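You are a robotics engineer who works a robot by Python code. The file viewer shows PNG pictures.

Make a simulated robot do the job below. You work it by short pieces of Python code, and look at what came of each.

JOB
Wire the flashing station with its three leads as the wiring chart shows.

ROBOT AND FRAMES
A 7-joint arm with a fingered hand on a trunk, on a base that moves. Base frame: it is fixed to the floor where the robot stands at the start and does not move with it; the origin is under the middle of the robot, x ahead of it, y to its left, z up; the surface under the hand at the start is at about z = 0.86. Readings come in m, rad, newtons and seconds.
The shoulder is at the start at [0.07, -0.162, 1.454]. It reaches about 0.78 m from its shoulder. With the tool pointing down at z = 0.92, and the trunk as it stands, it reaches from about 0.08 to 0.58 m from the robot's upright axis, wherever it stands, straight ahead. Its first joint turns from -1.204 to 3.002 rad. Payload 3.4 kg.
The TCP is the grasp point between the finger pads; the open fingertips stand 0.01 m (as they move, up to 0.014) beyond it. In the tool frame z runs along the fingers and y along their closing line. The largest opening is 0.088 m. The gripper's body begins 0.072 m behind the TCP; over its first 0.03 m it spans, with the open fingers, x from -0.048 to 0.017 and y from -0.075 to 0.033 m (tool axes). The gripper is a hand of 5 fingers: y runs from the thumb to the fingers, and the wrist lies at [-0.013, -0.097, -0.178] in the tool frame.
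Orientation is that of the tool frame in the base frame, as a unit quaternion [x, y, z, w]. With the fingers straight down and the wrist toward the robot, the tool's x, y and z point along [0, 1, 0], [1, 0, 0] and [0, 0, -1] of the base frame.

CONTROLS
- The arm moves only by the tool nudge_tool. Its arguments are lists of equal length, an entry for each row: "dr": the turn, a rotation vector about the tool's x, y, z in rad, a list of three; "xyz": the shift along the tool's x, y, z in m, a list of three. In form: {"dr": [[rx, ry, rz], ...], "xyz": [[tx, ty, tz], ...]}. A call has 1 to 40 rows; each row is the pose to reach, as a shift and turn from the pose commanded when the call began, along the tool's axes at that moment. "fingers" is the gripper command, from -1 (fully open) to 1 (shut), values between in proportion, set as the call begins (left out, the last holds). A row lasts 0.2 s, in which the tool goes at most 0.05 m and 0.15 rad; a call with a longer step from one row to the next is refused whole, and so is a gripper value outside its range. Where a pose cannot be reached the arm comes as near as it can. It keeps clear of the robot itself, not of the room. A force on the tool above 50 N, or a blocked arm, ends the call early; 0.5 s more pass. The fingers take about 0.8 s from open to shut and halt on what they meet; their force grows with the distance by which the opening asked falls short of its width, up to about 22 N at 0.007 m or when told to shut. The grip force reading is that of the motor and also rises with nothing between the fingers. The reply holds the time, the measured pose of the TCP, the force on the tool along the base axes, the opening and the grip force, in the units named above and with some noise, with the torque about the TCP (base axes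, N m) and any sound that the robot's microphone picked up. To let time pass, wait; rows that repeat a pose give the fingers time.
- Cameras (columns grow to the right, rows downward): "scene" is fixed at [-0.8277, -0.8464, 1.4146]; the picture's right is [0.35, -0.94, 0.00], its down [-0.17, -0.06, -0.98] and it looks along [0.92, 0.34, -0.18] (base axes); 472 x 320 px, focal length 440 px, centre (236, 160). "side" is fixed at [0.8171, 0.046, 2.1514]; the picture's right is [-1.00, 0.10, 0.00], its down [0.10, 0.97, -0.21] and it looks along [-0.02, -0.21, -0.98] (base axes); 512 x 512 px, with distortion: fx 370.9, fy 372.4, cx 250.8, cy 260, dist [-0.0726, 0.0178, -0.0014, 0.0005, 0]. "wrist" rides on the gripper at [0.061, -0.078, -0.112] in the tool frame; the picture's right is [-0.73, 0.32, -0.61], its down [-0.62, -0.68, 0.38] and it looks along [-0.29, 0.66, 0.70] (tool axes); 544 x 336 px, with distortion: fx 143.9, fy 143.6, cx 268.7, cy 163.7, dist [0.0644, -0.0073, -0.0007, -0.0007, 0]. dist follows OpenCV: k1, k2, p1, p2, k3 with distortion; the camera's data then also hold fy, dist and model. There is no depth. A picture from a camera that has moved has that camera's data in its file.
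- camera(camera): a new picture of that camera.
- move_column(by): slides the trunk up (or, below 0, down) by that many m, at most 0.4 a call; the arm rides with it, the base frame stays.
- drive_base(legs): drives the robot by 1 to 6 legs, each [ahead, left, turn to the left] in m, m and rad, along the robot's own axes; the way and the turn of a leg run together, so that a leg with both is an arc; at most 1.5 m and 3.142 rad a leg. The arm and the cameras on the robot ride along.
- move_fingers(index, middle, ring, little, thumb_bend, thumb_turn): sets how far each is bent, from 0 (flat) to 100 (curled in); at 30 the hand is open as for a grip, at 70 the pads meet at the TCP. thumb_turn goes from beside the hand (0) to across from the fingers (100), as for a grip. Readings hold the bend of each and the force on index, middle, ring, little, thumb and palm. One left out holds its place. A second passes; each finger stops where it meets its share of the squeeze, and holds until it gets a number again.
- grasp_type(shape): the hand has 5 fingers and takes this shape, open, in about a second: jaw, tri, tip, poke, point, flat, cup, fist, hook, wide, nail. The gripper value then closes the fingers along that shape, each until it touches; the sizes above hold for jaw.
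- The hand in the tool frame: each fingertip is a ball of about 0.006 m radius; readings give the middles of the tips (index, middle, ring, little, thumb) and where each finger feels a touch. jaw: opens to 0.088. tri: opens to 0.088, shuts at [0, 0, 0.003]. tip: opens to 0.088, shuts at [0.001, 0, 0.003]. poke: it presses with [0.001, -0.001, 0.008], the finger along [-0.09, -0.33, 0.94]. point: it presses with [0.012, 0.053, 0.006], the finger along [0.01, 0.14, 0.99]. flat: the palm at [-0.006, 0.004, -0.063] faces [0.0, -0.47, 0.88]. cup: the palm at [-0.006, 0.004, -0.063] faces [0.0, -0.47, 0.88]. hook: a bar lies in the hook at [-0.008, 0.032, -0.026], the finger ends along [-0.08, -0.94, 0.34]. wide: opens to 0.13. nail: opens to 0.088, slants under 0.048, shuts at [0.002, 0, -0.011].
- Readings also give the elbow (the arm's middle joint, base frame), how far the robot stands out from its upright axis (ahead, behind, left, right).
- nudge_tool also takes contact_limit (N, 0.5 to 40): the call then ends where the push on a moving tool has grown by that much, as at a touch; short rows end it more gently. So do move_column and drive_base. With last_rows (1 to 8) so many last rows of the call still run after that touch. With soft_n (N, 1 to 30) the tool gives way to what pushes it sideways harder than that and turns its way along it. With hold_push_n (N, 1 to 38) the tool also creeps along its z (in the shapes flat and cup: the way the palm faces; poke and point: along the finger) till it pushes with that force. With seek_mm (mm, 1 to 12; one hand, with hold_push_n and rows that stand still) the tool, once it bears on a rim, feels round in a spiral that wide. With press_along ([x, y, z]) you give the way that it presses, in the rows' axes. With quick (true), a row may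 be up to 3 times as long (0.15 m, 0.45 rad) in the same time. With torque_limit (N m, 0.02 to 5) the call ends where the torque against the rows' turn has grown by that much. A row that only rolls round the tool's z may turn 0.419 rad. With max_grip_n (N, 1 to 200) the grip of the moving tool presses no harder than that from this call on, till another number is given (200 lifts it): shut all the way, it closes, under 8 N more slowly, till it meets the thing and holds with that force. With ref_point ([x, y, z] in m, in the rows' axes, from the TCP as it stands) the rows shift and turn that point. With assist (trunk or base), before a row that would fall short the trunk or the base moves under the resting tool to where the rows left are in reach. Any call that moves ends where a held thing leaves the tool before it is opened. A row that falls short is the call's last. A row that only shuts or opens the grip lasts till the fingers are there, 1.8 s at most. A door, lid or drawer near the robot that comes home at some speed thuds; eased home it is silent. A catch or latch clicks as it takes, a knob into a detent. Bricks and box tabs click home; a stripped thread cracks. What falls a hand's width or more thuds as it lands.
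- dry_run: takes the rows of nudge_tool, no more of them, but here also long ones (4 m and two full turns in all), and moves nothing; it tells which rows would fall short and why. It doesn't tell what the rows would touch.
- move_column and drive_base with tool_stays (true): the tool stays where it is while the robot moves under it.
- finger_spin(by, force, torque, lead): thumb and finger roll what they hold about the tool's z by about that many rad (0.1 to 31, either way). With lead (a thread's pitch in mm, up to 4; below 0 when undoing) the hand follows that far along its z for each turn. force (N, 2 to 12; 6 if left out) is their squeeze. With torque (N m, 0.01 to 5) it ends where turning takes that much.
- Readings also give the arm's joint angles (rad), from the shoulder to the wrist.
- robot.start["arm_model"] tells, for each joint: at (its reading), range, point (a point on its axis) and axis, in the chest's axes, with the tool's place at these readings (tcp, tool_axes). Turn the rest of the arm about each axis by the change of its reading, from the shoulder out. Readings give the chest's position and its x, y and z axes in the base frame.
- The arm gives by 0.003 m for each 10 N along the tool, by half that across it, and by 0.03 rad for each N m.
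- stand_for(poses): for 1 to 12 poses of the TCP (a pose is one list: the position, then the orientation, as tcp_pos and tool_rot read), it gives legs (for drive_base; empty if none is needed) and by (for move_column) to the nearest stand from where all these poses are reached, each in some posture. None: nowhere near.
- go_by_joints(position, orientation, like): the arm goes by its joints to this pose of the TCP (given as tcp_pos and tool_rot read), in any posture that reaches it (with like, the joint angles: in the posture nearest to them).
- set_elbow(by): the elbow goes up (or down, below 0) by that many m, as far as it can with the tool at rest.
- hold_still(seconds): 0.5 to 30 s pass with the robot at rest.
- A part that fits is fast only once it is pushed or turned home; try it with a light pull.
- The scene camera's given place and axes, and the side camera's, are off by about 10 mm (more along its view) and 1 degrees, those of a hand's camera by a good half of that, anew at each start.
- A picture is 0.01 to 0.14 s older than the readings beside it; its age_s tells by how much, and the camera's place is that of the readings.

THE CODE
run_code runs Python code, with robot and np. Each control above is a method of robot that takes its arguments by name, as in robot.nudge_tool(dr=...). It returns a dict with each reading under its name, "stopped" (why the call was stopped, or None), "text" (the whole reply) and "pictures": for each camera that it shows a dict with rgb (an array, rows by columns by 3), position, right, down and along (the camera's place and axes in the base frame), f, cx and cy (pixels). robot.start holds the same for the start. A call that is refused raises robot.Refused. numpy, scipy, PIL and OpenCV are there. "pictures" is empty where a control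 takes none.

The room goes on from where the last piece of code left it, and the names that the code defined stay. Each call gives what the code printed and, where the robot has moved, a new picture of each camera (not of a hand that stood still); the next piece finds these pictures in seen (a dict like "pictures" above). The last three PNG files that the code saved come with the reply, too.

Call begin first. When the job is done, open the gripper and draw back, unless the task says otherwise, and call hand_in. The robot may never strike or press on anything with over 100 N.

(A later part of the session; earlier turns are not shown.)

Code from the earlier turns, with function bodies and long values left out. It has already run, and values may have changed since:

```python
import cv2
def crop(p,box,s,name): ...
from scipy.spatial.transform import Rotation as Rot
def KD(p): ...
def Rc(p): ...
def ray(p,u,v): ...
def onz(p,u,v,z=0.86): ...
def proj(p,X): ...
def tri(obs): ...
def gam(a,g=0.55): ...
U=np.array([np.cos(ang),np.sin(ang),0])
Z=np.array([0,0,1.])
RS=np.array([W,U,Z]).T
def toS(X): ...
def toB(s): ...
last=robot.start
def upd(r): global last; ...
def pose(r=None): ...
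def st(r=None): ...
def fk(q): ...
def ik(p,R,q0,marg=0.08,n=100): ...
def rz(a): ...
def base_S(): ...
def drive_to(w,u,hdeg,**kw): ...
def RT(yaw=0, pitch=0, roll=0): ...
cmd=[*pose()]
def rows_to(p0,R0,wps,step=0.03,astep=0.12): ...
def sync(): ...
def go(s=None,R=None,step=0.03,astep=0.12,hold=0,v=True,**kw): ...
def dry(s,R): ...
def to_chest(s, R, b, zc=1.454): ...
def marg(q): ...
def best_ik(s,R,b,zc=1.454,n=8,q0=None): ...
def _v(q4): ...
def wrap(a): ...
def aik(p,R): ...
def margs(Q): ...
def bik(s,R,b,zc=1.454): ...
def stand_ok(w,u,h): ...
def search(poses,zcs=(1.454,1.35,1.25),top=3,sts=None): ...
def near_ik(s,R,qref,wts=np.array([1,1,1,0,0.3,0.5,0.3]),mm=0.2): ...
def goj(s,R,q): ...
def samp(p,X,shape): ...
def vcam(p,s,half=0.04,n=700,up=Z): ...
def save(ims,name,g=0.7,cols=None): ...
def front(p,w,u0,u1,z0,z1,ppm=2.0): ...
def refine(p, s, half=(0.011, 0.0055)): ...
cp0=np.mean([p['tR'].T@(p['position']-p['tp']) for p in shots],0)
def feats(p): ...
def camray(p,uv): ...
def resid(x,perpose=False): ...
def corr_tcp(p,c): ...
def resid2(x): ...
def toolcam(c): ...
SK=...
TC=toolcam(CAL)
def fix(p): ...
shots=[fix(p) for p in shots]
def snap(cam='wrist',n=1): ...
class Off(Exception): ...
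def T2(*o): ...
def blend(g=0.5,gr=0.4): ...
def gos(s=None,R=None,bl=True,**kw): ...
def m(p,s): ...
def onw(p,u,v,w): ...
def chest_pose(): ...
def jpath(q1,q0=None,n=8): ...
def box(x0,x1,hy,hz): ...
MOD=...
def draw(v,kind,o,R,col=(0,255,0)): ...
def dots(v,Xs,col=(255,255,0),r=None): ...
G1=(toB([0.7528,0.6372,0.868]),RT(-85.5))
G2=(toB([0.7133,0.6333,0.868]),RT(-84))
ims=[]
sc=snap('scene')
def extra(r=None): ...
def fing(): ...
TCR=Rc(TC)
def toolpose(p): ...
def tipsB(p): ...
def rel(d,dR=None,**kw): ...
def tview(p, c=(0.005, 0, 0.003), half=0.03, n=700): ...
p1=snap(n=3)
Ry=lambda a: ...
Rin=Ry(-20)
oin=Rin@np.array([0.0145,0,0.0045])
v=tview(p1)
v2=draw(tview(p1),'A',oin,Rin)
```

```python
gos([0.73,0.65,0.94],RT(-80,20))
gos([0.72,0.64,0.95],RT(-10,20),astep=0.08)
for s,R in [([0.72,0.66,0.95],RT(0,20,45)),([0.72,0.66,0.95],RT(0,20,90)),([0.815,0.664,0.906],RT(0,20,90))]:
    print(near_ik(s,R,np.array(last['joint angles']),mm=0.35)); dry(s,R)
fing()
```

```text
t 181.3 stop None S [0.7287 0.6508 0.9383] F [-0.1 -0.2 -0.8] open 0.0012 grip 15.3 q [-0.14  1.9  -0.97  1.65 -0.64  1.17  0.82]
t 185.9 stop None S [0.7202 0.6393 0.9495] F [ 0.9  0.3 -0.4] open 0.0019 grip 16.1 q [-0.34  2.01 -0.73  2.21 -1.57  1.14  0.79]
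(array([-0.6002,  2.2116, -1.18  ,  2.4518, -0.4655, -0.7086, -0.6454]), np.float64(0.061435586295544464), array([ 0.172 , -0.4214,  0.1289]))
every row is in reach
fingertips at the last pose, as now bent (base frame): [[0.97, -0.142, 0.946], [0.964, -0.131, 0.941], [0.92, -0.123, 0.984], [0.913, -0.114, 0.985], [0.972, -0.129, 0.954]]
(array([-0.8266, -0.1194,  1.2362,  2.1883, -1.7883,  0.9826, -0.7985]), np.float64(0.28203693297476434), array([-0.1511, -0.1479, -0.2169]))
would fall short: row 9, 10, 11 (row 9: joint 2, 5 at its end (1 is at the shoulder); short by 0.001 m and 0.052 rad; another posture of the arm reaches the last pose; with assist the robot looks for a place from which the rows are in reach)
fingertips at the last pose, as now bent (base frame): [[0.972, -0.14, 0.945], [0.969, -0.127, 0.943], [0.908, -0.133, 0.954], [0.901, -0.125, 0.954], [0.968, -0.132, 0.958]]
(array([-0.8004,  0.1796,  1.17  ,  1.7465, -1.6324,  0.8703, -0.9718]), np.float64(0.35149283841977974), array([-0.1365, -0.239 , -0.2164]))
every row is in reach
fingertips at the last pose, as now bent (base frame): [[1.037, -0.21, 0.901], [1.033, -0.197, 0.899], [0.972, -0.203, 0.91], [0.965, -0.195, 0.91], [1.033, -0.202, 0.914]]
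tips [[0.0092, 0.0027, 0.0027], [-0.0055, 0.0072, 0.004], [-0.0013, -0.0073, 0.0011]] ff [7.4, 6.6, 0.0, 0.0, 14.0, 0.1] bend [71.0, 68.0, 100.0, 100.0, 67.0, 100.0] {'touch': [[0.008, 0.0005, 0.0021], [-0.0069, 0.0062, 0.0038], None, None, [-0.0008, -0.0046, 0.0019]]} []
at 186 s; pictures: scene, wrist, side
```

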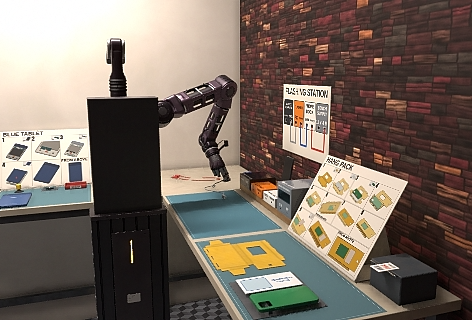

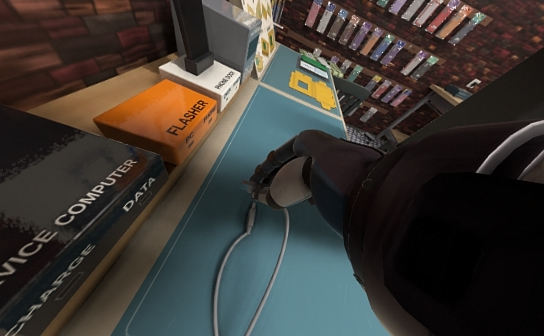

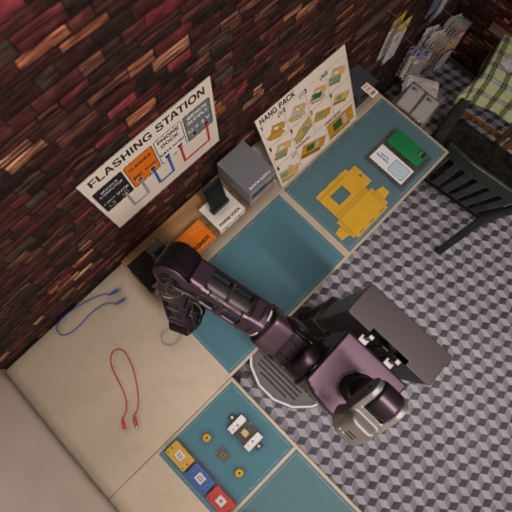

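```python
p1=snap(n=3)
ims=[tview(shots[24]),tview(p1)]
upd(robot.hold_still(seconds=2)); fing()
go(fingers=0.92,hold=3); fing()
upd(robot.hold_still(seconds=2)); fing()
p2=snap(n=3); ims+=[tview(p2),tview(p2,half=0.08)]
save(ims,'a.png',0.55,cols=2)
```

```text
shot 25
tips [[0.0083, 0.0064, 0.0021], [-0.0073, 0.0067, 0.0026], [0.0001, -0.0085, 0.0021]] ff [9.6, 4.6, 0.0, 0.0, 14.2, 0.0] bend [69.0, 70.0, 100.0, 100.0, 67.0, 100.0] {'touch': [[0.0085, 0.0027, 0.0035], [-0.0074, 0.0044, 0.0025], None, None, [0.0021, -0.0047, 0.0023]]} []
t 189.5 stop None S [0.7202 0.6393 0.9495] F [-0.2 -0.1  0.2] open 0.0047 grip 0.1 q [-0.34  2.01 -0.73  2.21 -1.57  1.14  0.79]
tips [[0.0086, 0.007, 0.0041], [-0.0066, 0.0072, 0.0032], [0.0007, -0.0104, 0.0013]] ff [1.2, 0.5, 0.0, 0.1, 1.6, 0.0] bend [68.0, 70.0, 100.0, 100.0, 66.0, 100.0] {'touch': [[0.0081, 0.0026, 0.0027], [-0.0071, 0.0031, 0.0033], None, None, [0.0013, -0.0051, 0.0029]]} []
tips [[0.0083, 0.0068, 0.0037], [-0.0074, 0.0058, 0.0035], [0.0008, -0.0099, 0.0022]] ff [2.1, 1.2, 0.0, 0.0, 3.3, 0.0] bend [69.0, 70.0, 100.0, 100.0, 67.0, 100.0] {'touch': [[0.0081, 0.002, 0.0026], [-0.0069, 0.0028, 0.002], None, None, [0.0008, -0.0057, 0.0032]]} []
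shot 26
at 192 s; pictures: scene, wrist, side, a.png
```

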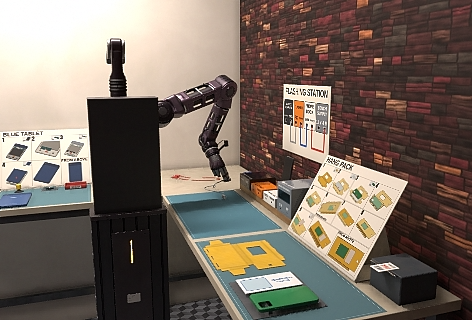

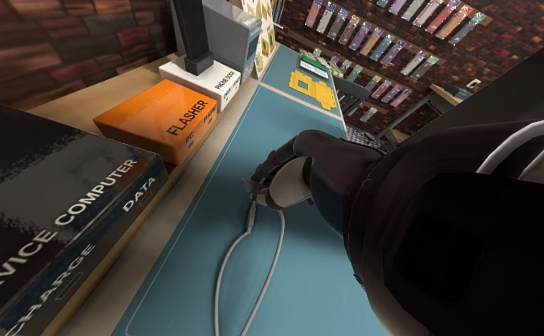

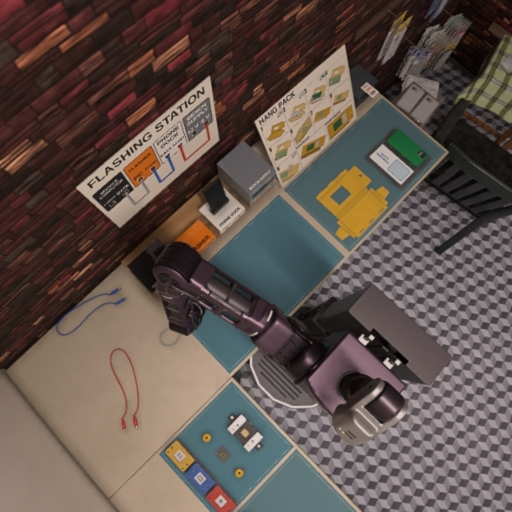

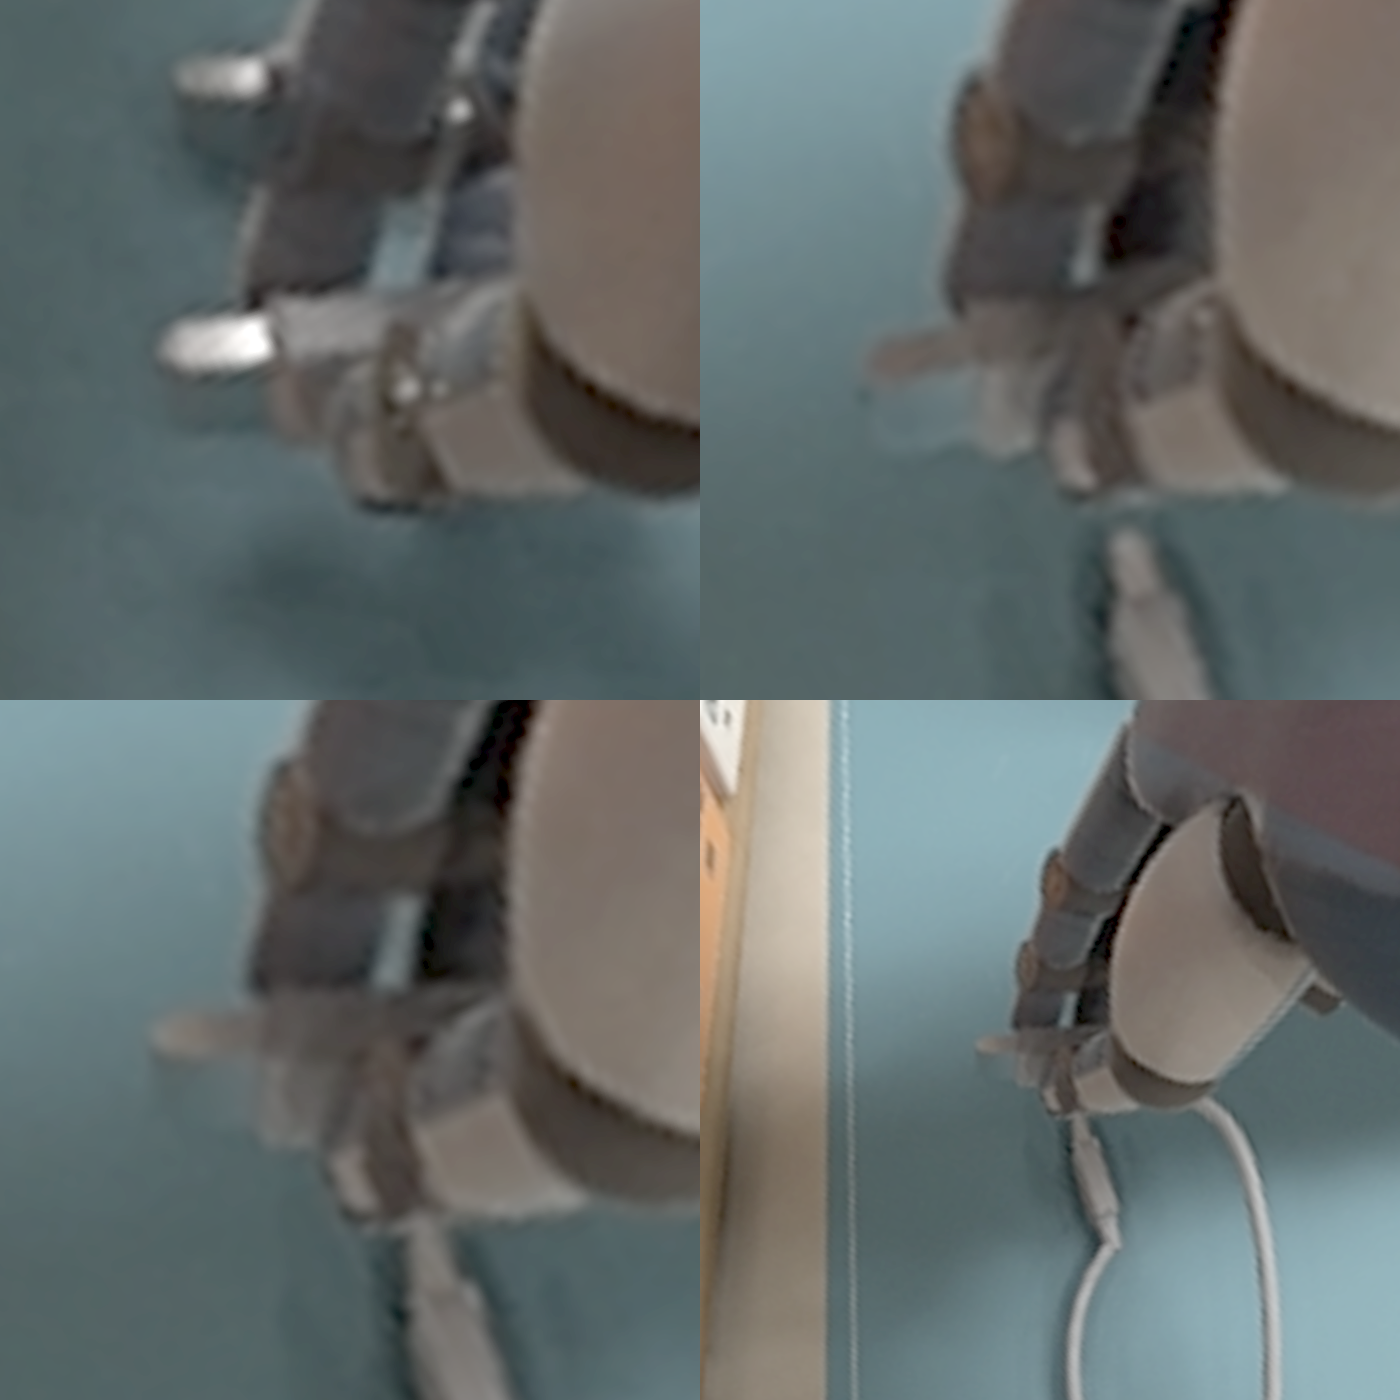

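```python
go(fingers=1,max_grip_n=10,hold=3)
ims=[]
for k in range(6):
    upd(robot.hold_still(seconds=1.0)); fing(); ims.append(tview(snap(),half=0.022,n=450))
save(ims,'a.png',0.55,cols=3)
```

```text
t 192.6 stop None S [0.7202 0.6393 0.9495] F [ 0.2 -0.1  0.1] open 0.0039 grip 9.7 q [-0.34  2.01 -0.73  2.21 -1.57  1.14  0.79]
tips [[0.0078, 0.0054, 0.0024], [-0.0086, 0.0053, 0.0033], [0.0002, -0.0089, 0.0012]] ff [5.1, 3.5, 0.1, 0.1, 8.6, 0.1] bend [69.0, 70.0, 100.0, 100.0, 67.0, 100.0] {'touch': [[0.0065, 0.0034, 0.0027], [-0.0076, 0.0041, 0.0039], None, None, [0.0004, -0.0049, 0.0022]]} []
shot 27
tips [[0.0078, 0.0054, 0.0024], [-0.0086, 0.0053, 0.0033], [0.0002, -0.0089, 0.0012]] ff [5.1, 3.5, 0.1, 0.0, 8.6, 0.0] bend [69.0, 70.0, 100.0, 100.0, 67.0, 100.0] {'touch': [[0.0068, 0.0034, 0.0031], [-0.0078, 0.004, 0.0034], None, None, [0.0011, -0.0052, 0.0026]]} []
shot 28
tips [[0.0078, 0.0054, 0.0024], [-0.0086, 0.0053, 0.0033], [0.0002, -0.0089, 0.0012]] ff [5.1, 3.6, 0.1, 0.1, 8.6, 0.1] bend [69.0, 70.0, 100.0, 100.0, 67.0, 100.0] {'touch': [[0.007, 0.0034, 0.0039], [-0.0076, 0.0048, 0.0025], None, None, [0.0007, -0.0045, 0.002]]} []
shot 29
tips [[0.0076, 0.0063, 0.0041], [-0.0086, 0.0053, 0.0033], [0.0002, -0.0089, 0.0012]] ff [4.6, 4.0, 0.0, 0.0, 8.8, 0.1] bend [68.0, 70.0, 100.0, 100.0, 67.0, 100.0] {'touch': [[0.0079, 0.0033, 0.0038], [-0.0075, 0.0042, 0.0032], None, None, [0.0015, -0.0044, 0.0025]]} []
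shot 30
tips [[0.0076, 0.0063, 0.0041], [-0.0086, 0.0053, 0.0033], [0.0002, -0.0089, 0.0012]] ff [4.5, 4.1, 0.0, 0.0, 8.7, 0.0] bend [68.0, 70.0, 100.0, 100.0, 67.0, 100.0] {'touch': [[0.0083, 0.0033, 0.0043], [-0.0076, 0.0042, 0.004], None, None, [0.002, -0.0055, 0.0014]]} []
shot 31
tips [[0.0076, 0.0063, 0.0041], [-0.0086, 0.0053, 0.0033], [0.0022, -0.0095, 0.0023]] ff [4.7, 4.0, 0.1, 0.0, 8.8, 0.0] bend [68.0, 70.0, 100.0, 100.0, 67.0, 100.0] {'touch': [[0.0082, 0.0026, 0.0038], [-0.0083, 0.0042, 0.0026], None, None, [0.0023, -0.0042, 0.0028]]} []
shot 32
at 199 s; pictures: scene, wrist, side, a.png
```

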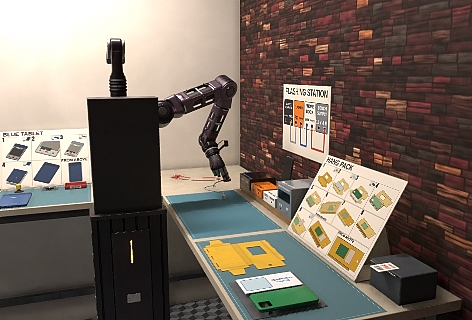

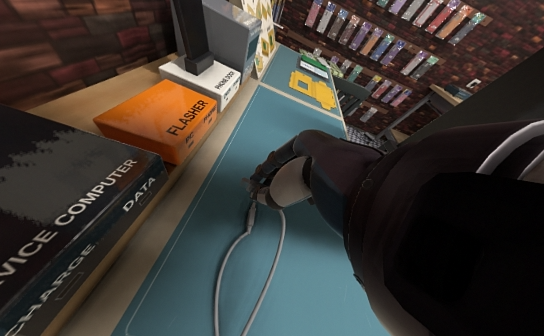

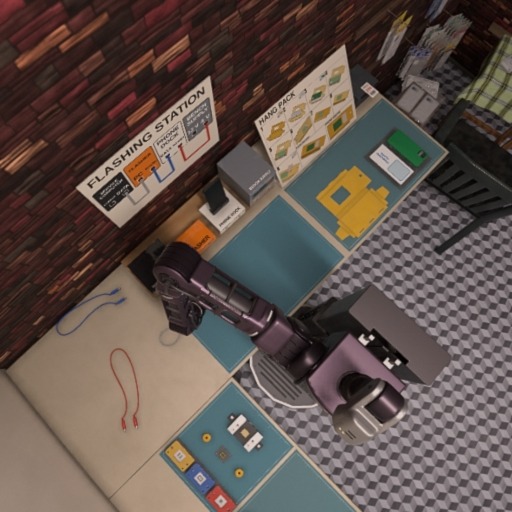

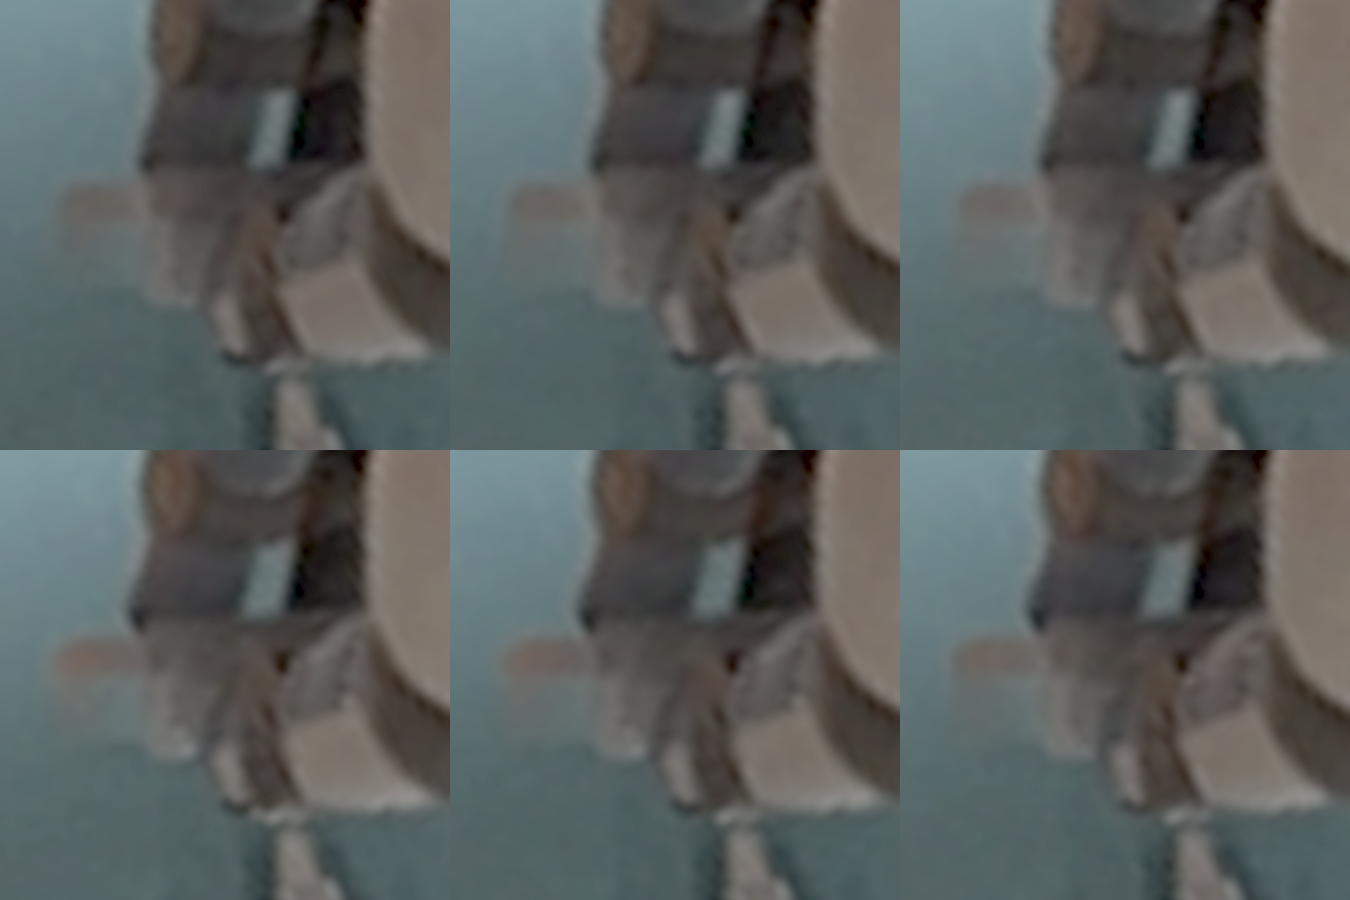

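```python
def plan_path(poses,b,zc,q0,nsub=5,jump=0.45):
    # max-min joint margin along a tool path, from posture q0
    seq=[poses[0]]
    for (s0,R0),(s1,R1) in zip(poses[:-1],poses[1:]):
        rv=Rot.from_matrix(R0.T@R1).as_rotvec(); n=max(2,int(np.linalg.norm(rv)/0.1),int(np.linalg.norm(np.array(s1)-s0)/0.02))
        for i in range(1,n+1): seq.append((np.array(s0)+(np.array(s1)-s0)*i/n,R0@Rot.from_rotvec(rv*i/n).as_matrix()))
    Qp=None
    hist=[]
    for s,R in seq:
        Q,el=aik(*to_chest(s,R,b,zc))
        if len(Q)==0: return -9,None
        m=margs(Q)
        if Qp is None:
            d=np.abs(Q-q0).max(1) if q0 is not None else np.zeros(len(Q)); val=np.where(d<max(0.5,d.min()+0.05),m,-9); par=None
        else:
            D=np.abs(Q[:,None]-Qp[None]).max(2); c=np.where(D<jump,val[None]-0.02*D,-9); par=c.argmax(1); val=np.minimum(c.max(1),m+0.0)
        hist.append((Q,par)); Qp=Q
    i=val.argmax(); v=val[i]; path=[]
    for Q,par in hist[::-1]:
        path.append(Q[i]); i=par[i] if par is not None else i
    return v,np.array(path[::-1])
for zc in (1.25,1.33,1.40,1.45):
    v,pa=plan_path([(toS(cmd[0]),cmd[1]),([0.76,0.66,0.94],RT(0,20,0)),([0.76,0.664,0.94],RT(0,20,90)),([0.815,0.664,0.906],RT(0,20,90))],base_S(),zc,np.array(last['joint angles']))
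    print(zc,round(v,2)); print(pa[::5].round(2),pa[-1].round(2))
```

```text
1.25 -0.08
[[-0.5   2.1  -0.68  2.18 -1.52  1.01  0.76]
 [ 0.46  1.98 -1.4   2.21 -1.97  1.08  0.66]
 [ 1.08  2.24 -2.03  2.29 -2.44  0.68  0.75]
 [ 1.52  2.57 -2.35  2.15 -2.6   0.2   0.55]
 [ 1.72  2.5  -2.49  1.75 -2.87 -0.19  0.81]] [ 1.72  2.5  -2.49  1.75 -2.87 -0.19  0.81]
1.33 -0.17
[[-0.79  1.76 -0.32  2.   -1.72  1.19  0.83]
 [ 0.16  1.75 -1.3   2.04 -2.12  0.96  0.82]
 [ 1.72  2.34 -2.46  2.11 -2.51  0.86  0.46]
 [ 1.9   2.7  -2.49  1.92 -2.15  0.28 -0.18]
 [ 2.01  2.5  -2.7   1.46 -2.92 -0.29  0.74]] [ 2.01  2.5  -2.7   1.46 -2.92 -0.29  0.74]
1.4 -0.03
[[ 0.02  1.41 -1.04  1.78 -1.91  1.37  0.75]
 [-0.9   1.44 -0.18  1.83 -2.23  1.04  0.74]
 [-1.12  0.71  0.46  1.89 -2.6   0.83  0.32]
 [-1.1   0.52  0.43  1.67 -2.15  0.1  -0.22]
 [-0.88  0.81 -0.07  1.11 -2.28 -0.56  0.3 ]] [-0.88  0.81 -0.07  1.11 -2.28 -0.56  0.3 ]
1.45 0.06
[[ 0.23  1.28 -1.32  1.59 -1.92  1.28  0.73]
 [-0.57  1.22 -0.4   1.65 -2.33  1.11  0.6 ]
 [-0.98  0.74  0.26  1.7  -2.68  0.71  0.39]
 [-0.98  0.61  0.21  1.44 -2.1  -0.08 -0.21]
 [-0.55  0.79 -0.48  0.71 -2.24 -0.75  0.41]] [-0.55  0.79 -0.48  0.71 -2.24 -0.75  0.41]
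at 199 s; pictures: none, as the robot has not moved
```

```python
out=[]
for b in [(0.27,0.52,90),(0.2,0.52,90),(0.25,0.52,70),(0.3,0.5,60),(0.25,0.52,50),(0.35,0.5,45),(0.25,0.45,45),(0.35,0.5,30)]:
  for zc in (1.3,1.38,1.45):
    v,pa=plan_path([([0.74,0.62,0.95],RT(0,20,30)),([0.74,0.65,0.94],RT(0,20,90)),([0.815,0.664,0.906],RT(0,20,90))],b,zc,None)
    if pa is not None: print(b,zc,round(v,2),pa[0].round(2),pa[-1].round(2))
```

```text
(0.27, 0.52, 90) 1.3 -0.14 [ 0.01  1.97 -1.45  2.29  0.47 -0.66 -1.77] [ 1.86  2.44 -2.68  1.59 -2.54 -0.27  0.46]
(0.27, 0.52, 90) 1.38 0.02 [-1.09  0.62  0.57  2.08 -2.59  1.36  0.17] [-0.62  0.23  0.99  1.23 -1.38  0.75 -1.52]
(0.27, 0.52, 90) 1.45 0.43 [ 0.17  1.47 -1.64  1.84  0.39 -0.68 -1.73] [-0.37  0.91 -1.11  0.72 -1.68 -0.93  0.3 ]
(0.2, 0.52, 90) 1.3 0.11 [-0.58  2.06 -1.14  2.04  0.05 -0.29 -1.2 ] [ 0.13  1.46 -2.07  1.27 -1.29 -1.2   0.33]
(0.2, 0.52, 90) 1.38 0.08 [-1.02  0.66  0.69  1.84 -2.48  1.3  -0.05] [-0.5   0.47  1.03  0.82 -1.26  0.86 -1.69]
(0.25, 0.52, 70) 1.3 0.22 [-0.86  2.22 -0.41  2.23  0.7  -0.61 -1.8 ] [-0.64  1.48 -0.59  1.61 -1.51 -0.58 -0.17]
(0.25, 0.52, 70) 1.38 0.22 [-0.07  1.46 -0.84  2.02 -2.42  1.1   0.7 ] [-0.5   1.04 -0.36  1.26 -2.34 -0.33  0.29]
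(0.25, 0.52, 70) 1.45 0.47 [ 0.75  1.3  -1.88  1.78  0.66 -0.89 -2.25] [ 0.3   0.94 -1.86  0.76 -1.57 -0.85  0.26]
(0.3, 0.5, 60) 1.3 -0.02 [-1.1   2.44  0.01  2.3   0.84 -0.78 -1.74] [-0.56  1.06 -0.13  1.79  0.08 -0.15 -2.27]
(0.3, 0.5, 60) 1.38 0.19 [ 1.35  1.11 -2.33  2.08  0.76 -1.15 -2.13] [ 0.66  1.14 -1.98  1.46 -1.26 -0.68 -0.39]
(0.3, 0.5, 60) 1.45 0.32 [ 1.06  1.   -2.18  1.84  0.68 -1.05 -2.11] [ 0.55  0.89 -2.03  1.05 -1.38 -0.75 -0.11]
(0.25, 0.52, 50) 1.3 0.1 [ 1.6   1.14 -2.26  2.11  0.99 -1.26 -2.49] [ 0.99  1.24 -2.    1.59 -1.38 -0.35 -0.37]
(0.25, 0.52, 50) 1.38 0.26 [ 1.36  1.02 -2.25  1.91  0.86 -1.1  -2.4 ] [ 0.88  0.99 -2.15  1.23 -1.53 -0.56 -0.07]
(0.25, 0.52, 50) 1.45 0.37 [ 1.11  0.91 -2.14  1.67  0.79 -0.99 -2.39] [ 0.22  0.68 -0.77  0.72 -0.17  0.43 -2.23]
(0.35, 0.5, 45) 1.3 0.1 [ 1.67  0.7  -2.42  2.29  0.99 -1.27 -1.98] [ 0.86  1.14 -1.89  1.89 -0.72 -0.52 -1.18]
(0.35, 0.5, 45) 1.38 0.14 [ 1.4   0.66 -2.39  2.08  0.83 -1.21 -1.98] [ 0.57  0.97 -1.67  1.56 -1.04 -0.45 -0.93]
(0.35, 0.5, 45) 1.45 0.2 [ 1.14  0.64 -2.25  1.84  0.72 -1.17 -2.07] [ 0.76  0.68 -2.23  1.17 -1.2  -0.71 -0.38]
(0.25, 0.45, 45) 1.3 0.21 [ 1.67  0.73 -2.32  1.89  1.19 -1.16 -2.44] [ 0.74  1.01 -1.46  1.49 -0.16 -0.13 -1.76]
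(0.25, 0.45, 45) 1.38 0.25 [ 1.42  0.67 -2.27  1.69  1.06 -1.07 -2.42] [ 0.42  0.76 -1.02  1.12 -0.94  0.1  -1.29]
(0.25, 0.45, 45) 1.45 0.34 [ 1.16  0.62 -2.12  1.45  0.96 -1.03 -2.49] [ 0.52  0.48 -1.16  0.47  0.04  0.41 -2.28]
(0.35, 0.5, 30) 1.3 0.17 [ 1.67  0.37 -2.36  2.13  1.11 -1.21 -2.09] [ 0.73  0.89 -1.57  1.79 -0.13 -0.36 -1.94]
(0.35, 0.5, 30) 1.38 0.16 [ 1.44  0.33 -2.38  1.93  0.95 -1.17 -2.1 ] [ 0.48  0.72 -1.34  1.45 -0.28 -0.16 -1.99]
(0.35, 0.5, 30) 1.45 0.22 [ 1.2   0.33 -2.3   1.69  0.83 -1.15 -2.19] [ 0.25  0.45 -0.88  1.04 -1.12  0.17 -1.54]
at 199 s; pictures: none, as the robot has not moved
```

```python
def column_to(zc,**kw):
    r=upd(robot.move_column(by=float(zc-last['chest position'][2]),**kw)); sync(); st(); print('chest z',last['chest position'][2]); return r
def dryp(wps):
    dr,xyz=rows_to(cmd[0],cmd[1],[(toB(s),R) for s,R in wps],0.05,0.15)
    print(robot.dry_run(dr=dr,xyz=xyz)['text'].split('\n')[0])
column_to(1.39,tool_stays=True)
dryp([([0.75,0.65,0.95],RT(0,20,45)),([0.75,0.664,0.94],RT(0,20,90)),([0.815,0.664,0.906],RT(0,20,90))])
dryp([([0.75,0.664,0.94],RT(0,20,90)),([0.815,0.664,0.906],RT(0,20,90))])
fing()
```

```text
t 201.6 stop None S [0.7204 0.6379 0.9477] F [-0.7  0.2 -0.3] open 0.0029 grip 10.0 q [-0.17  1.42 -0.81  1.83 -1.93  1.41  0.78]
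chest z 1.3907
would fall short: row 6, 7, 8, 9, 10, 11, 12, 13, 14 (row 6: joint 3, 5 at its end (1 is at the shoulder); short by 0.002 m and 0.07 rad; another posture of the arm reaches the last pose; with assist the robot looks for a place from which the rows are in reach)
would fall short: row 6, 7, 8, 9, 10, 11, 12, 13 (row 6: joint 5 at its end (1 is at the shoulder); short by 0.005 m and 0.175 rad; another posture of the arm reaches the last pose; with assist the robot looks for a place from which the rows are in reach)
tips [[0.0076, 0.0063, 0.0041], [-0.0086, 0.0053, 0.0033], [0.0022, -0.0095, 0.0023]] ff [5.2, 3.4, 0.0, 0.0, 8.6, 0.1] bend [68.0, 70.0, 100.0, 100.0, 67.0, 100.0] {'touch': [[0.0081, 0.0037, 0.0043], [-0.0085, 0.0037, 0.0027], None, None, [0.0012, -0.0046, 0.0016]]} []
at 202 s; pictures: scene, wrist, side
```

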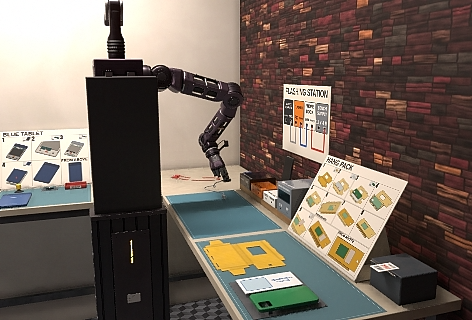

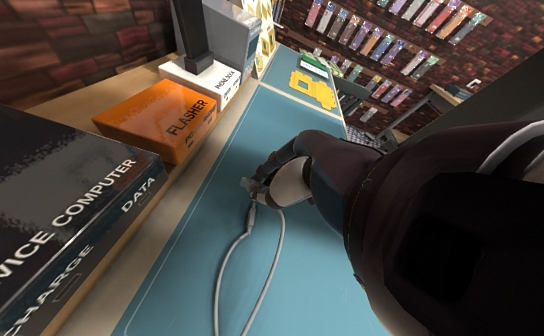

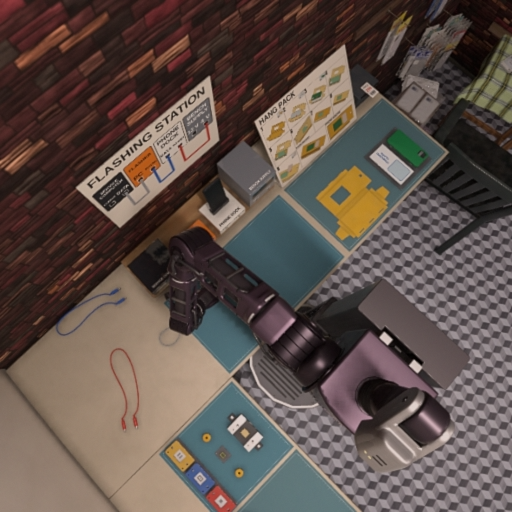

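```python
qu=np.array([-0.4,1.2,-0.95,1.4,-1.5,-0.75,-0.1])
for s in ([0.74,0.65,0.96],[0.815,0.664,0.906],[0.815,0.577,0.906]):
    print(near_ik(s,RT(0,20,90),qu,mm=0.5))
q,m_,el=near_ik([0.74,0.65,0.96],RT(0,20,90),qu,mm=0.5); jpath(q)
```

```text
(array([-0.7579, -0.0252,  1.0203,  1.6781, -1.5634,  0.7368, -1.2881]), np.float64(0.37619817249102644), array([-0.1313, -0.1745, -0.235 ]))
(array([-0.6729,  1.1325, -0.8509,  1.1632, -1.5514, -0.9232,  0.085 ]), np.float64(0.47900757577806585), array([-0.0085, -0.4287, -0.1294]))
(array([-0.6739,  0.2458,  1.1093,  0.9738, -1.1663,  0.9366, -1.8213]), np.float64(0.4771096683548479), array([-0.1026, -0.2579, -0.2373]))
  tcp [0.718 0.639 0.95 ] cam [0.748 0.71  1.076] wr [0.662 0.747 1.112] el [0.732 0.602 1.32 ]
  tcp [0.622 0.706 0.906] cam [0.698 0.753 1.024] wr [0.632 0.772 1.098] el [0.714 0.587 1.265]
  tcp [0.552 0.771 0.9  ] cam [0.661 0.789 0.999] wr [0.621 0.782 1.091] el [0.686 0.562 1.219]
  tcp [0.527 0.825 0.917] cam [0.652 0.809 0.993] wr [0.628 0.774 1.085] el [0.651 0.531 1.182]
  tcp [0.55  0.854 0.937] cam [0.674 0.8   0.997] wr [0.648 0.742 1.075] el [0.608 0.495 1.156]
  tcp [0.61 0.84 0.95] cam [0.715 0.75  1.003] wr [0.67  0.682 1.063] el [0.559 0.458 1.143]
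  tcp [0.684 0.772 0.955] cam [0.752 0.655 1.013] wr [0.681 0.595 1.054] el [0.505 0.422 1.143]
  tcp [0.744 0.65  0.96 ] cam [0.762 0.525 1.036] wr [0.671 0.488 1.057] el [0.447 0.391 1.156]
at 202 s; pictures: none, as the robot has not moved
```

```python
def fam(s,R,qref,b=None,zc=None,rad=0.9):
    Q,el=aik(*to_chest(s,R,b or base_S(),zc or last['chest position'][2]))
    if len(Q)==0: return None,-9
    d=np.abs((Q-qref)*np.array([1,1,1,0,0.6,0.8,0.6])).max(1); m=np.minimum(margs(Q),0.5)
    c=np.where(d<max(rad,d.min()+0.01),m-0.1*d,-9); i=c.argmax(); return Q[i],margs(Q)[i]
for b in (base_S(),(0.22,0.52,90),(0.25,0.52,75),(0.25,0.5,65)):
  for zc in (1.33,1.39):
    print(np.round(b,2),zc)
    for s in ([0.74,0.65,0.95],[0.815,0.664,0.906],[0.815,0.577,0.906]):
        q,m_=fam(s,RT(0,20,90),qu,b,zc); print('   ',None if q is None else q.round(2),round(m_,2))
q,m_=fam([0.75,0.65,0.96],RT(0,20,90),qu); jpath(q)
```

```text
[ 0.27  0.52 90.18] 1.33
    [-0.68  1.5  -1.23  1.87 -1.2  -1.36 -0.24] 0.05
    [-0.73  1.39 -1.02  1.46 -1.33 -1.11  0.02] 0.3
    [-0.97  1.24 -0.9   1.31 -1.48 -1.24  0.12] 0.18
[ 0.27  0.52 90.18] 1.39
    [-0.89  1.26 -0.81  1.64 -1.31 -1.13 -0.27] 0.26
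    [-0.68  1.13 -0.85  1.17 -1.55 -0.92  0.08] 0.47
    [-0.82  1.   -0.8   0.98 -1.72 -1.07  0.24] 0.34
[ 0.22  0.52 90.  ] 1.33
    [-1.18  1.52 -0.7   1.71 -1.26 -1.27 -0.07] -0.03
    [-0.78  1.35 -0.89  1.24 -1.48 -1.01  0.23] 0.37
    [-0.85  1.23 -1.01  1.07 -1.53 -1.21  0.34] 0.21
[ 0.22  0.52 90.  ] 1.39
    [-0.77  1.31 -0.96  1.48 -1.34 -1.11 -0.07] 0.3
    [-0.59  1.09 -0.85  0.89 -1.77 -0.88  0.36] 0.54
    [-0.75  0.88 -0.54  0.62 -2.17 -0.99  0.58] 0.4
[ 0.25  0.52 75.  ] 1.33
    [-1.1   1.58 -0.46  1.9  -1.24 -0.99 -0.39] 0.05
    [-0.47  1.41 -0.88  1.48 -1.53 -0.71 -0.08] 0.68
    [-0.72  1.4  -0.86  1.38 -1.64 -0.95  0.08] 0.43
[ 0.25  0.52 75.  ] 1.39
    [-0.52  1.35 -0.93  1.67 -1.35 -0.84 -0.39] 0.58
    [-0.25  1.2  -1.03  1.19 -1.72 -0.67  0.06] 0.74
    [-0.41  1.18 -1.09  1.07 -1.78 -0.91  0.19] 0.51
[ 0.25  0.5  65.  ] 1.33
    [-0.51  1.47 -0.68  1.93 -1.11 -0.6  -0.72] 0.59
    [-0.09  1.32 -0.95  1.5  -1.57 -0.39 -0.23] 1.01
    [-0.27  1.41 -1.04  1.46 -1.73 -0.66  0.  ] 0.75
[ 0.25  0.5  65.  ] 1.39
    [-0.12  1.3  -1.09  1.7  -1.26 -0.59 -0.61] 0.82
    [-0.12  1.08 -0.8   1.21 -2.09 -0.33  0.12] 0.77
    [-0.16  1.19 -1.09  1.16 -1.95 -0.65  0.15] 0.76
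  tcp [0.718 0.639 0.95 ] cam [0.748 0.71  1.076] wr [0.662 0.747 1.112] el [0.732 0.602 1.32 ]
  tcp [0.673 0.638 0.905] cam [0.737 0.685 1.029] wr [0.665 0.715 1.092] el [0.731 0.594 1.315]
  tcp [0.639 0.648 0.877] cam [0.726 0.663 0.996] wr [0.668 0.681 1.075] el [0.73  0.584 1.312]
  tcp [0.625 0.663 0.866] cam [0.722 0.643 0.976] wr [0.671 0.645 1.063] el [0.729 0.575 1.309]
  tcp [0.634 0.677 0.868] cam [0.726 0.623 0.971] wr [0.673 0.607 1.054] el [0.728 0.564 1.308]
  tcp [0.664 0.683 0.884] cam [0.739 0.597 0.979] wr [0.676 0.567 1.051] el [0.726 0.553 1.308]
  tcp [0.708 0.674 0.914] cam [0.757 0.565 1.001] wr [0.678 0.527 1.051] el [0.725 0.542 1.309]
  tcp [0.753 0.65  0.96 ] cam [0.772 0.525 1.036] wr [0.68  0.487 1.057] el [0.724 0.531 1.312]
at 202 s; pictures: none, as the robot has not moved
```

```python
def jwps(s1,q1,n=8,lift=0.0):
    q0=np.array(last['joint angles']); o,Rr=chest_pose(); s0=toS(cmd[0])
    return [(s0+(np.array(s1)-s0)*t+np.array([0,0,lift*np.sin(np.pi*t)]),Rr@fk(q0+(q1-q0)*t)[1]) for t in np.linspace(0,1,n+1)[1:]]
def gop(wps,step=0.03,astep=0.12,bl=True,**kw):
    dr,xyz=rows_to(cmd[0],cmd[1],[(toB(s),R) for s,R in wps],step,astep)
    assert len(dr)<=40,len(dr)
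    t=robot.dry_run(dr=dr,xyz=xyz)['text']
    if not t.startswith('every row is in reach'): raise Off(t)
    r=upd(robot.nudge_tool(dr=dr,xyz=xyz,**kw)); cmd[:]=[toB(wps[-1][0]),wps[-1][1]]
    pm,Rm=pose(); st()
    if r['stopped'] or np.linalg.norm(pm-cmd[0])>0.008 or np.linalg.norm(Rot.from_matrix(Rm.T@cmd[1]).as_rotvec())>0.04: sync(); raise Off('short')
    if bl: blend()
    return r
q,m_=fam([0.75,0.65,0.95],RT(0,20,90),qu); print(q,m_)
wps=jwps([0.75,0.65,0.95],q); wps[-1]=([0.75,0.65,0.95],RT(0,20,90))
for s,R in wps: print(np.round(s,3),(RS.T@R)[:,0].round(2),toS(toB(s)+R@cp0).round(3))
dryp(wps); dryp(wps+[([0.815,0.664,0.906],RT(0,20,90))])
```

```text
[-0.7416  1.2989 -1.0125  1.6057 -1.28   -1.1753 -0.2105] 0.23843166820081052
[0.724 0.639 0.948] [ 0.97 -0.24  0.11] [0.785 0.69  1.073]
[0.728 0.641 0.948] [ 0.95 -0.28 -0.1 ] [0.81  0.664 1.069]
[0.732 0.642 0.949] [ 0.92 -0.3  -0.25] [0.826 0.635 1.062]
[0.735 0.644 0.949] [ 0.89 -0.3  -0.34] [0.83  0.606 1.056]
[0.739 0.645 0.949] [ 0.89 -0.29 -0.35] [0.825 0.579 1.049]
[0.743 0.647 0.949] [ 0.91 -0.28 -0.3 ] [0.811 0.555 1.043]
[0.746 0.648 0.95 ] [ 0.94 -0.3  -0.18] [0.791 0.537 1.036]
[0.75 0.65 0.95] [ 0.94 -0.34  0.  ] [0.768 0.525 1.026]
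would fall short: row 15, 16 (row 15: joint 3, 7 at its end (1 is at the shoulder); short by 0.001 m and 0.14 rad; another posture of the arm reaches the last pose; with assist the robot looks for a place from which the rows are in reach)
would fall short: row 15, 16, 17 (row 15: joint 3, 7 at its end (1 is at the shoulder); short by 0.001 m and 0.14 rad; another posture of the arm reaches the last pose; with assist the robot looks for a place from which the rows are in reach)
at 202 s; pictures: scene, wrist, side
```

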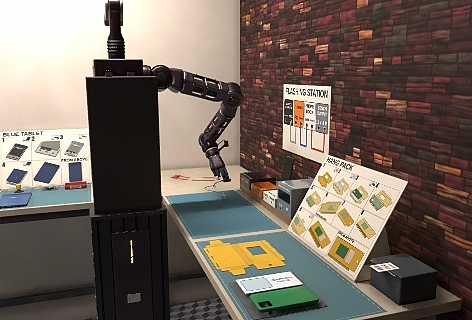

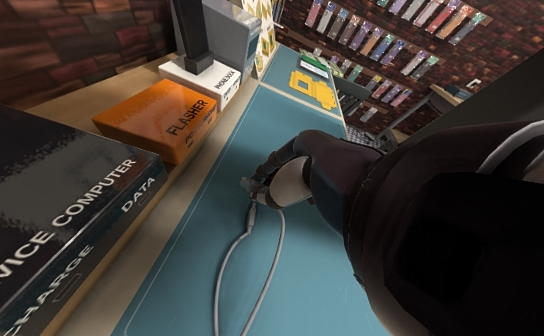

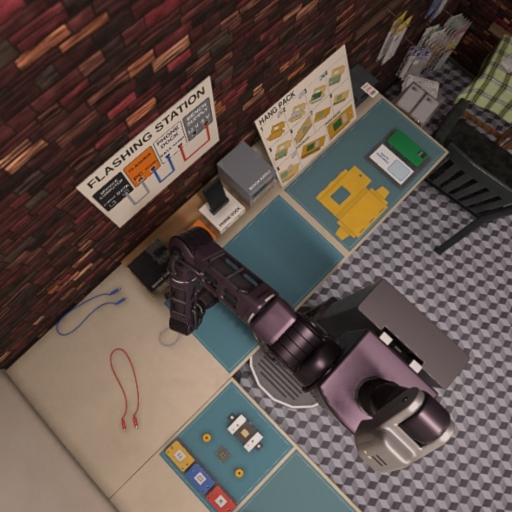

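```python
def gojp(s1,R1,q1,n=4,lift=0.0):
    q0=np.array(last['joint angles']); wps=jwps(s1,q1,n,lift); wps[-1]=(s1,R1)
    for k,(s,R) in enumerate(wps):
        r=goj(s,R,q0+(q1-q0)*(k+1)/n); cmd[:]=[toB(s),R]
        if r['stopped'] or np.linalg.norm(pose()[0]-cmd[0])>0.008: sync(); raise Off('short')
gojp([0.75,0.65,0.95],RT(0,20,90),q); fing()
p1=snap(n=2); save([tview(p1),tview(p1,half=0.1)],'a.png',0.55)
sc=snap('scene'); crop(gam(sc['rgb']),(170,110,310,220),7,'b.png')
```

```text
t 203.2 stop None S [0.7275 0.6404 0.9487] F [-0.   0.4 -0.2] open 0.0033 grip 10.1 q [-0.25  1.65 -1.02  1.72 -1.31  0.65  0.12]
Traceback (most recent call last):
  File "code41", line 7, in <module>
    gojp([0.75,0.65,0.95],RT(0,20,90),q); fing()
    ~~~~^^^^^^^^^^^^^^^^^^^^^^^^^^^^^^^^
  File "code41", line 5, in gojp
    r=goj(s,R,q0+(q1-q0)*(k+1)/n); cmd[:]=[toB(s),R]
  File "code11", line 8, in goj
    r=upd(robot.go_by_joints(position=[float(a) for a in toB(s)],orientation=[float(a) for a in Rot.from_matrix(R).as_quat()],like=[float(a) for a in q])); sync(); st(); return r
          ~~~~~~~~~~~~~~~~~~^^^^^^^^^^^^^^^^^^^^^^^^^^^^^^^^^^^^^^^^^^^^^^^^^^^^^^^^^^^^^^^^^^^^^^^^^^^^^^^^^^^^^^^^^^^^^^^^^^^^^^^^^^^^^^^^^^^^^^^^^^^^^
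Refused: it found no way there; nothing moved
at 203 s; pictures: scene, wrist, side
```

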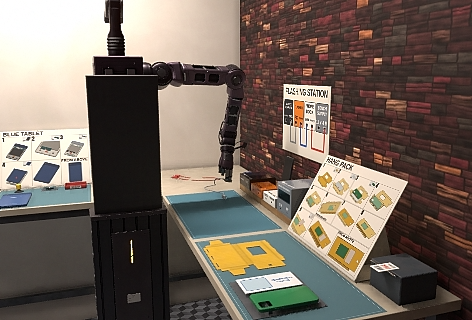

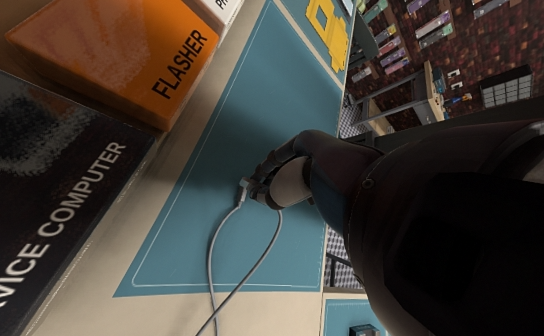

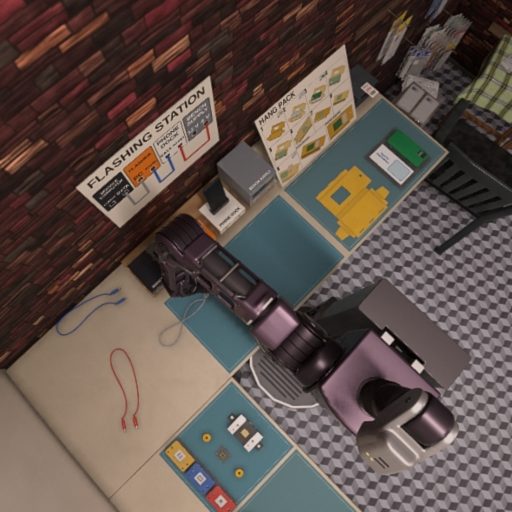

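```python
wps=jwps([0.75,0.65,0.955],q,3)
qq,mm_=fam(*wps[1],np.array([-0.55,1.45,-1.0,1.65,-1.3,-0.6,-0.1]),rad=0.4); print(qq,mm_); jpath(qq,n=5)
goj(*wps[1],qq); fing()
dryp([([0.75,0.65,0.95],RT(0,20,90)),([0.815,0.664,0.906],RT(0,20,90))])
```

```text
[-1.1896  1.5598 -0.6011  1.7374 -1.368  -0.7524  0.0421] -0.03770142317157177
  tcp [0.724 0.642 0.948] cam [0.807 0.665 1.069] wr [0.745 0.687 1.145] el [0.74  0.609 1.396]
  tcp [0.724 0.65  0.926] cam [0.803 0.645 1.051] wr [0.739 0.652 1.128] el [0.74  0.608 1.387]
  tcp [0.728 0.655 0.918] cam [0.8   0.621 1.043] wr [0.732 0.613 1.117] el [0.739 0.603 1.379]
  tcp [0.735 0.654 0.927] cam [0.799 0.592 1.045] wr [0.727 0.571 1.112] el [0.739 0.595 1.373]
  tcp [0.746 0.647 0.952] cam [0.8   0.56  1.059] wr [0.722 0.528 1.115] el [0.739 0.585 1.37 ]
t 205.8 stop None S [0.7421 0.6468 0.9522] F [ 0.9 -0.5  0. ] open 0.0037 grip 10.1 q [-0.49  1.57 -1.3   1.76 -1.34 -0.76  0.01]
tips [[0.009, 0.0059, 0.0031], [-0.0068, 0.0064, 0.0026], [0.0022, -0.0095, 0.0023]] ff [4.8, 3.8, 0.0, 0.0, 8.5, 0.0] bend [69.0, 70.0, 100.0, 100.0, 67.0, 100.0] {'touch': [[0.0076, 0.0025, 0.0038], [-0.0076, 0.0038, 0.0032], None, None, [0.0011, -0.0036, 0.0017]]} []
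every row is in reach
at 206 s; pictures: scene, wrist, side
```

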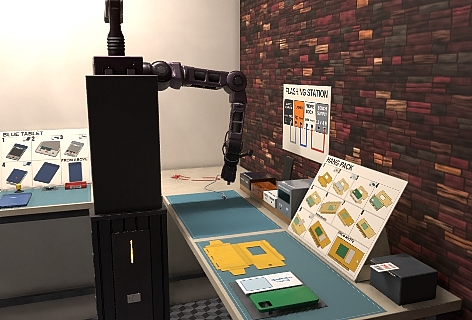

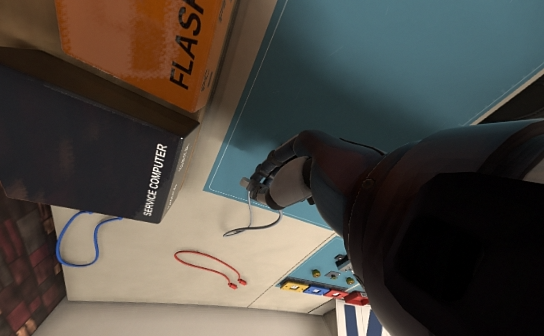

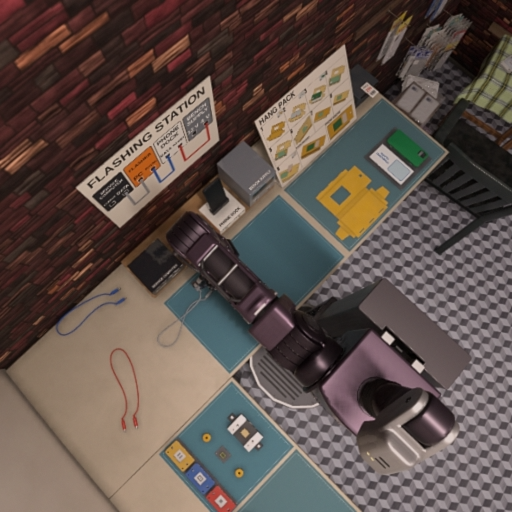

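```python
RI=RT(-0.7,20,90)
gos([0.765,0.664,0.935],RI,hold=1); fing()
p1=snap(n=3)
def sock(v,name,kind='A',col=(255,0,255)):
    c=toB(SK[name]); hy,hz={'A':(0.0065,0.0028),'C':(0.0047,0.0018),'B':(0.003,0.003)}[kind]
    im=np.ascontiguousarray(v['rgb']); uv=proj(v,[c+a*hy*U+b*hz*Z for a,b in ((1,1),(1,-1),(-1,-1),(-1,1))])
    cv2.polylines(im,[(uv*16).astype(np.int32)],True,col,1,cv2.LINE_AA,4); v['rgb']=im; return v
save([tview(p1),sock(vcam(p1,SK['CD'],0.03),'CD')],'a.png',0.55)
sc=snap('scene'); crop(gam(sc['rgb']),(190,140,290,220),10,'b.png')
```

```text
t 207.3 stop None S [0.765  0.6653 0.9351] F [ 0.   0.  -0.5] open 0.0038 grip 9.7 q [-0.48  1.26 -1.25  1.5  -1.23 -1.16 -0.18]
tips [[0.009, 0.0059, 0.0031], [-0.0068, 0.0064, 0.0026], [0.0022, -0.0095, 0.0023]] ff [4.8, 3.8, 0.0, 0.0, 8.4, 0.0] bend [69.0, 70.0, 100.0, 100.0, 67.0, 100.0] {'touch': [[0.0086, 0.003, 0.0019], [-0.0066, 0.0039, 0.0015], None, None, [0.0015, -0.0038, 0.0031]]} []
shot 33
at 207 s; pictures: scene, wrist, side, a.png, b.png
```

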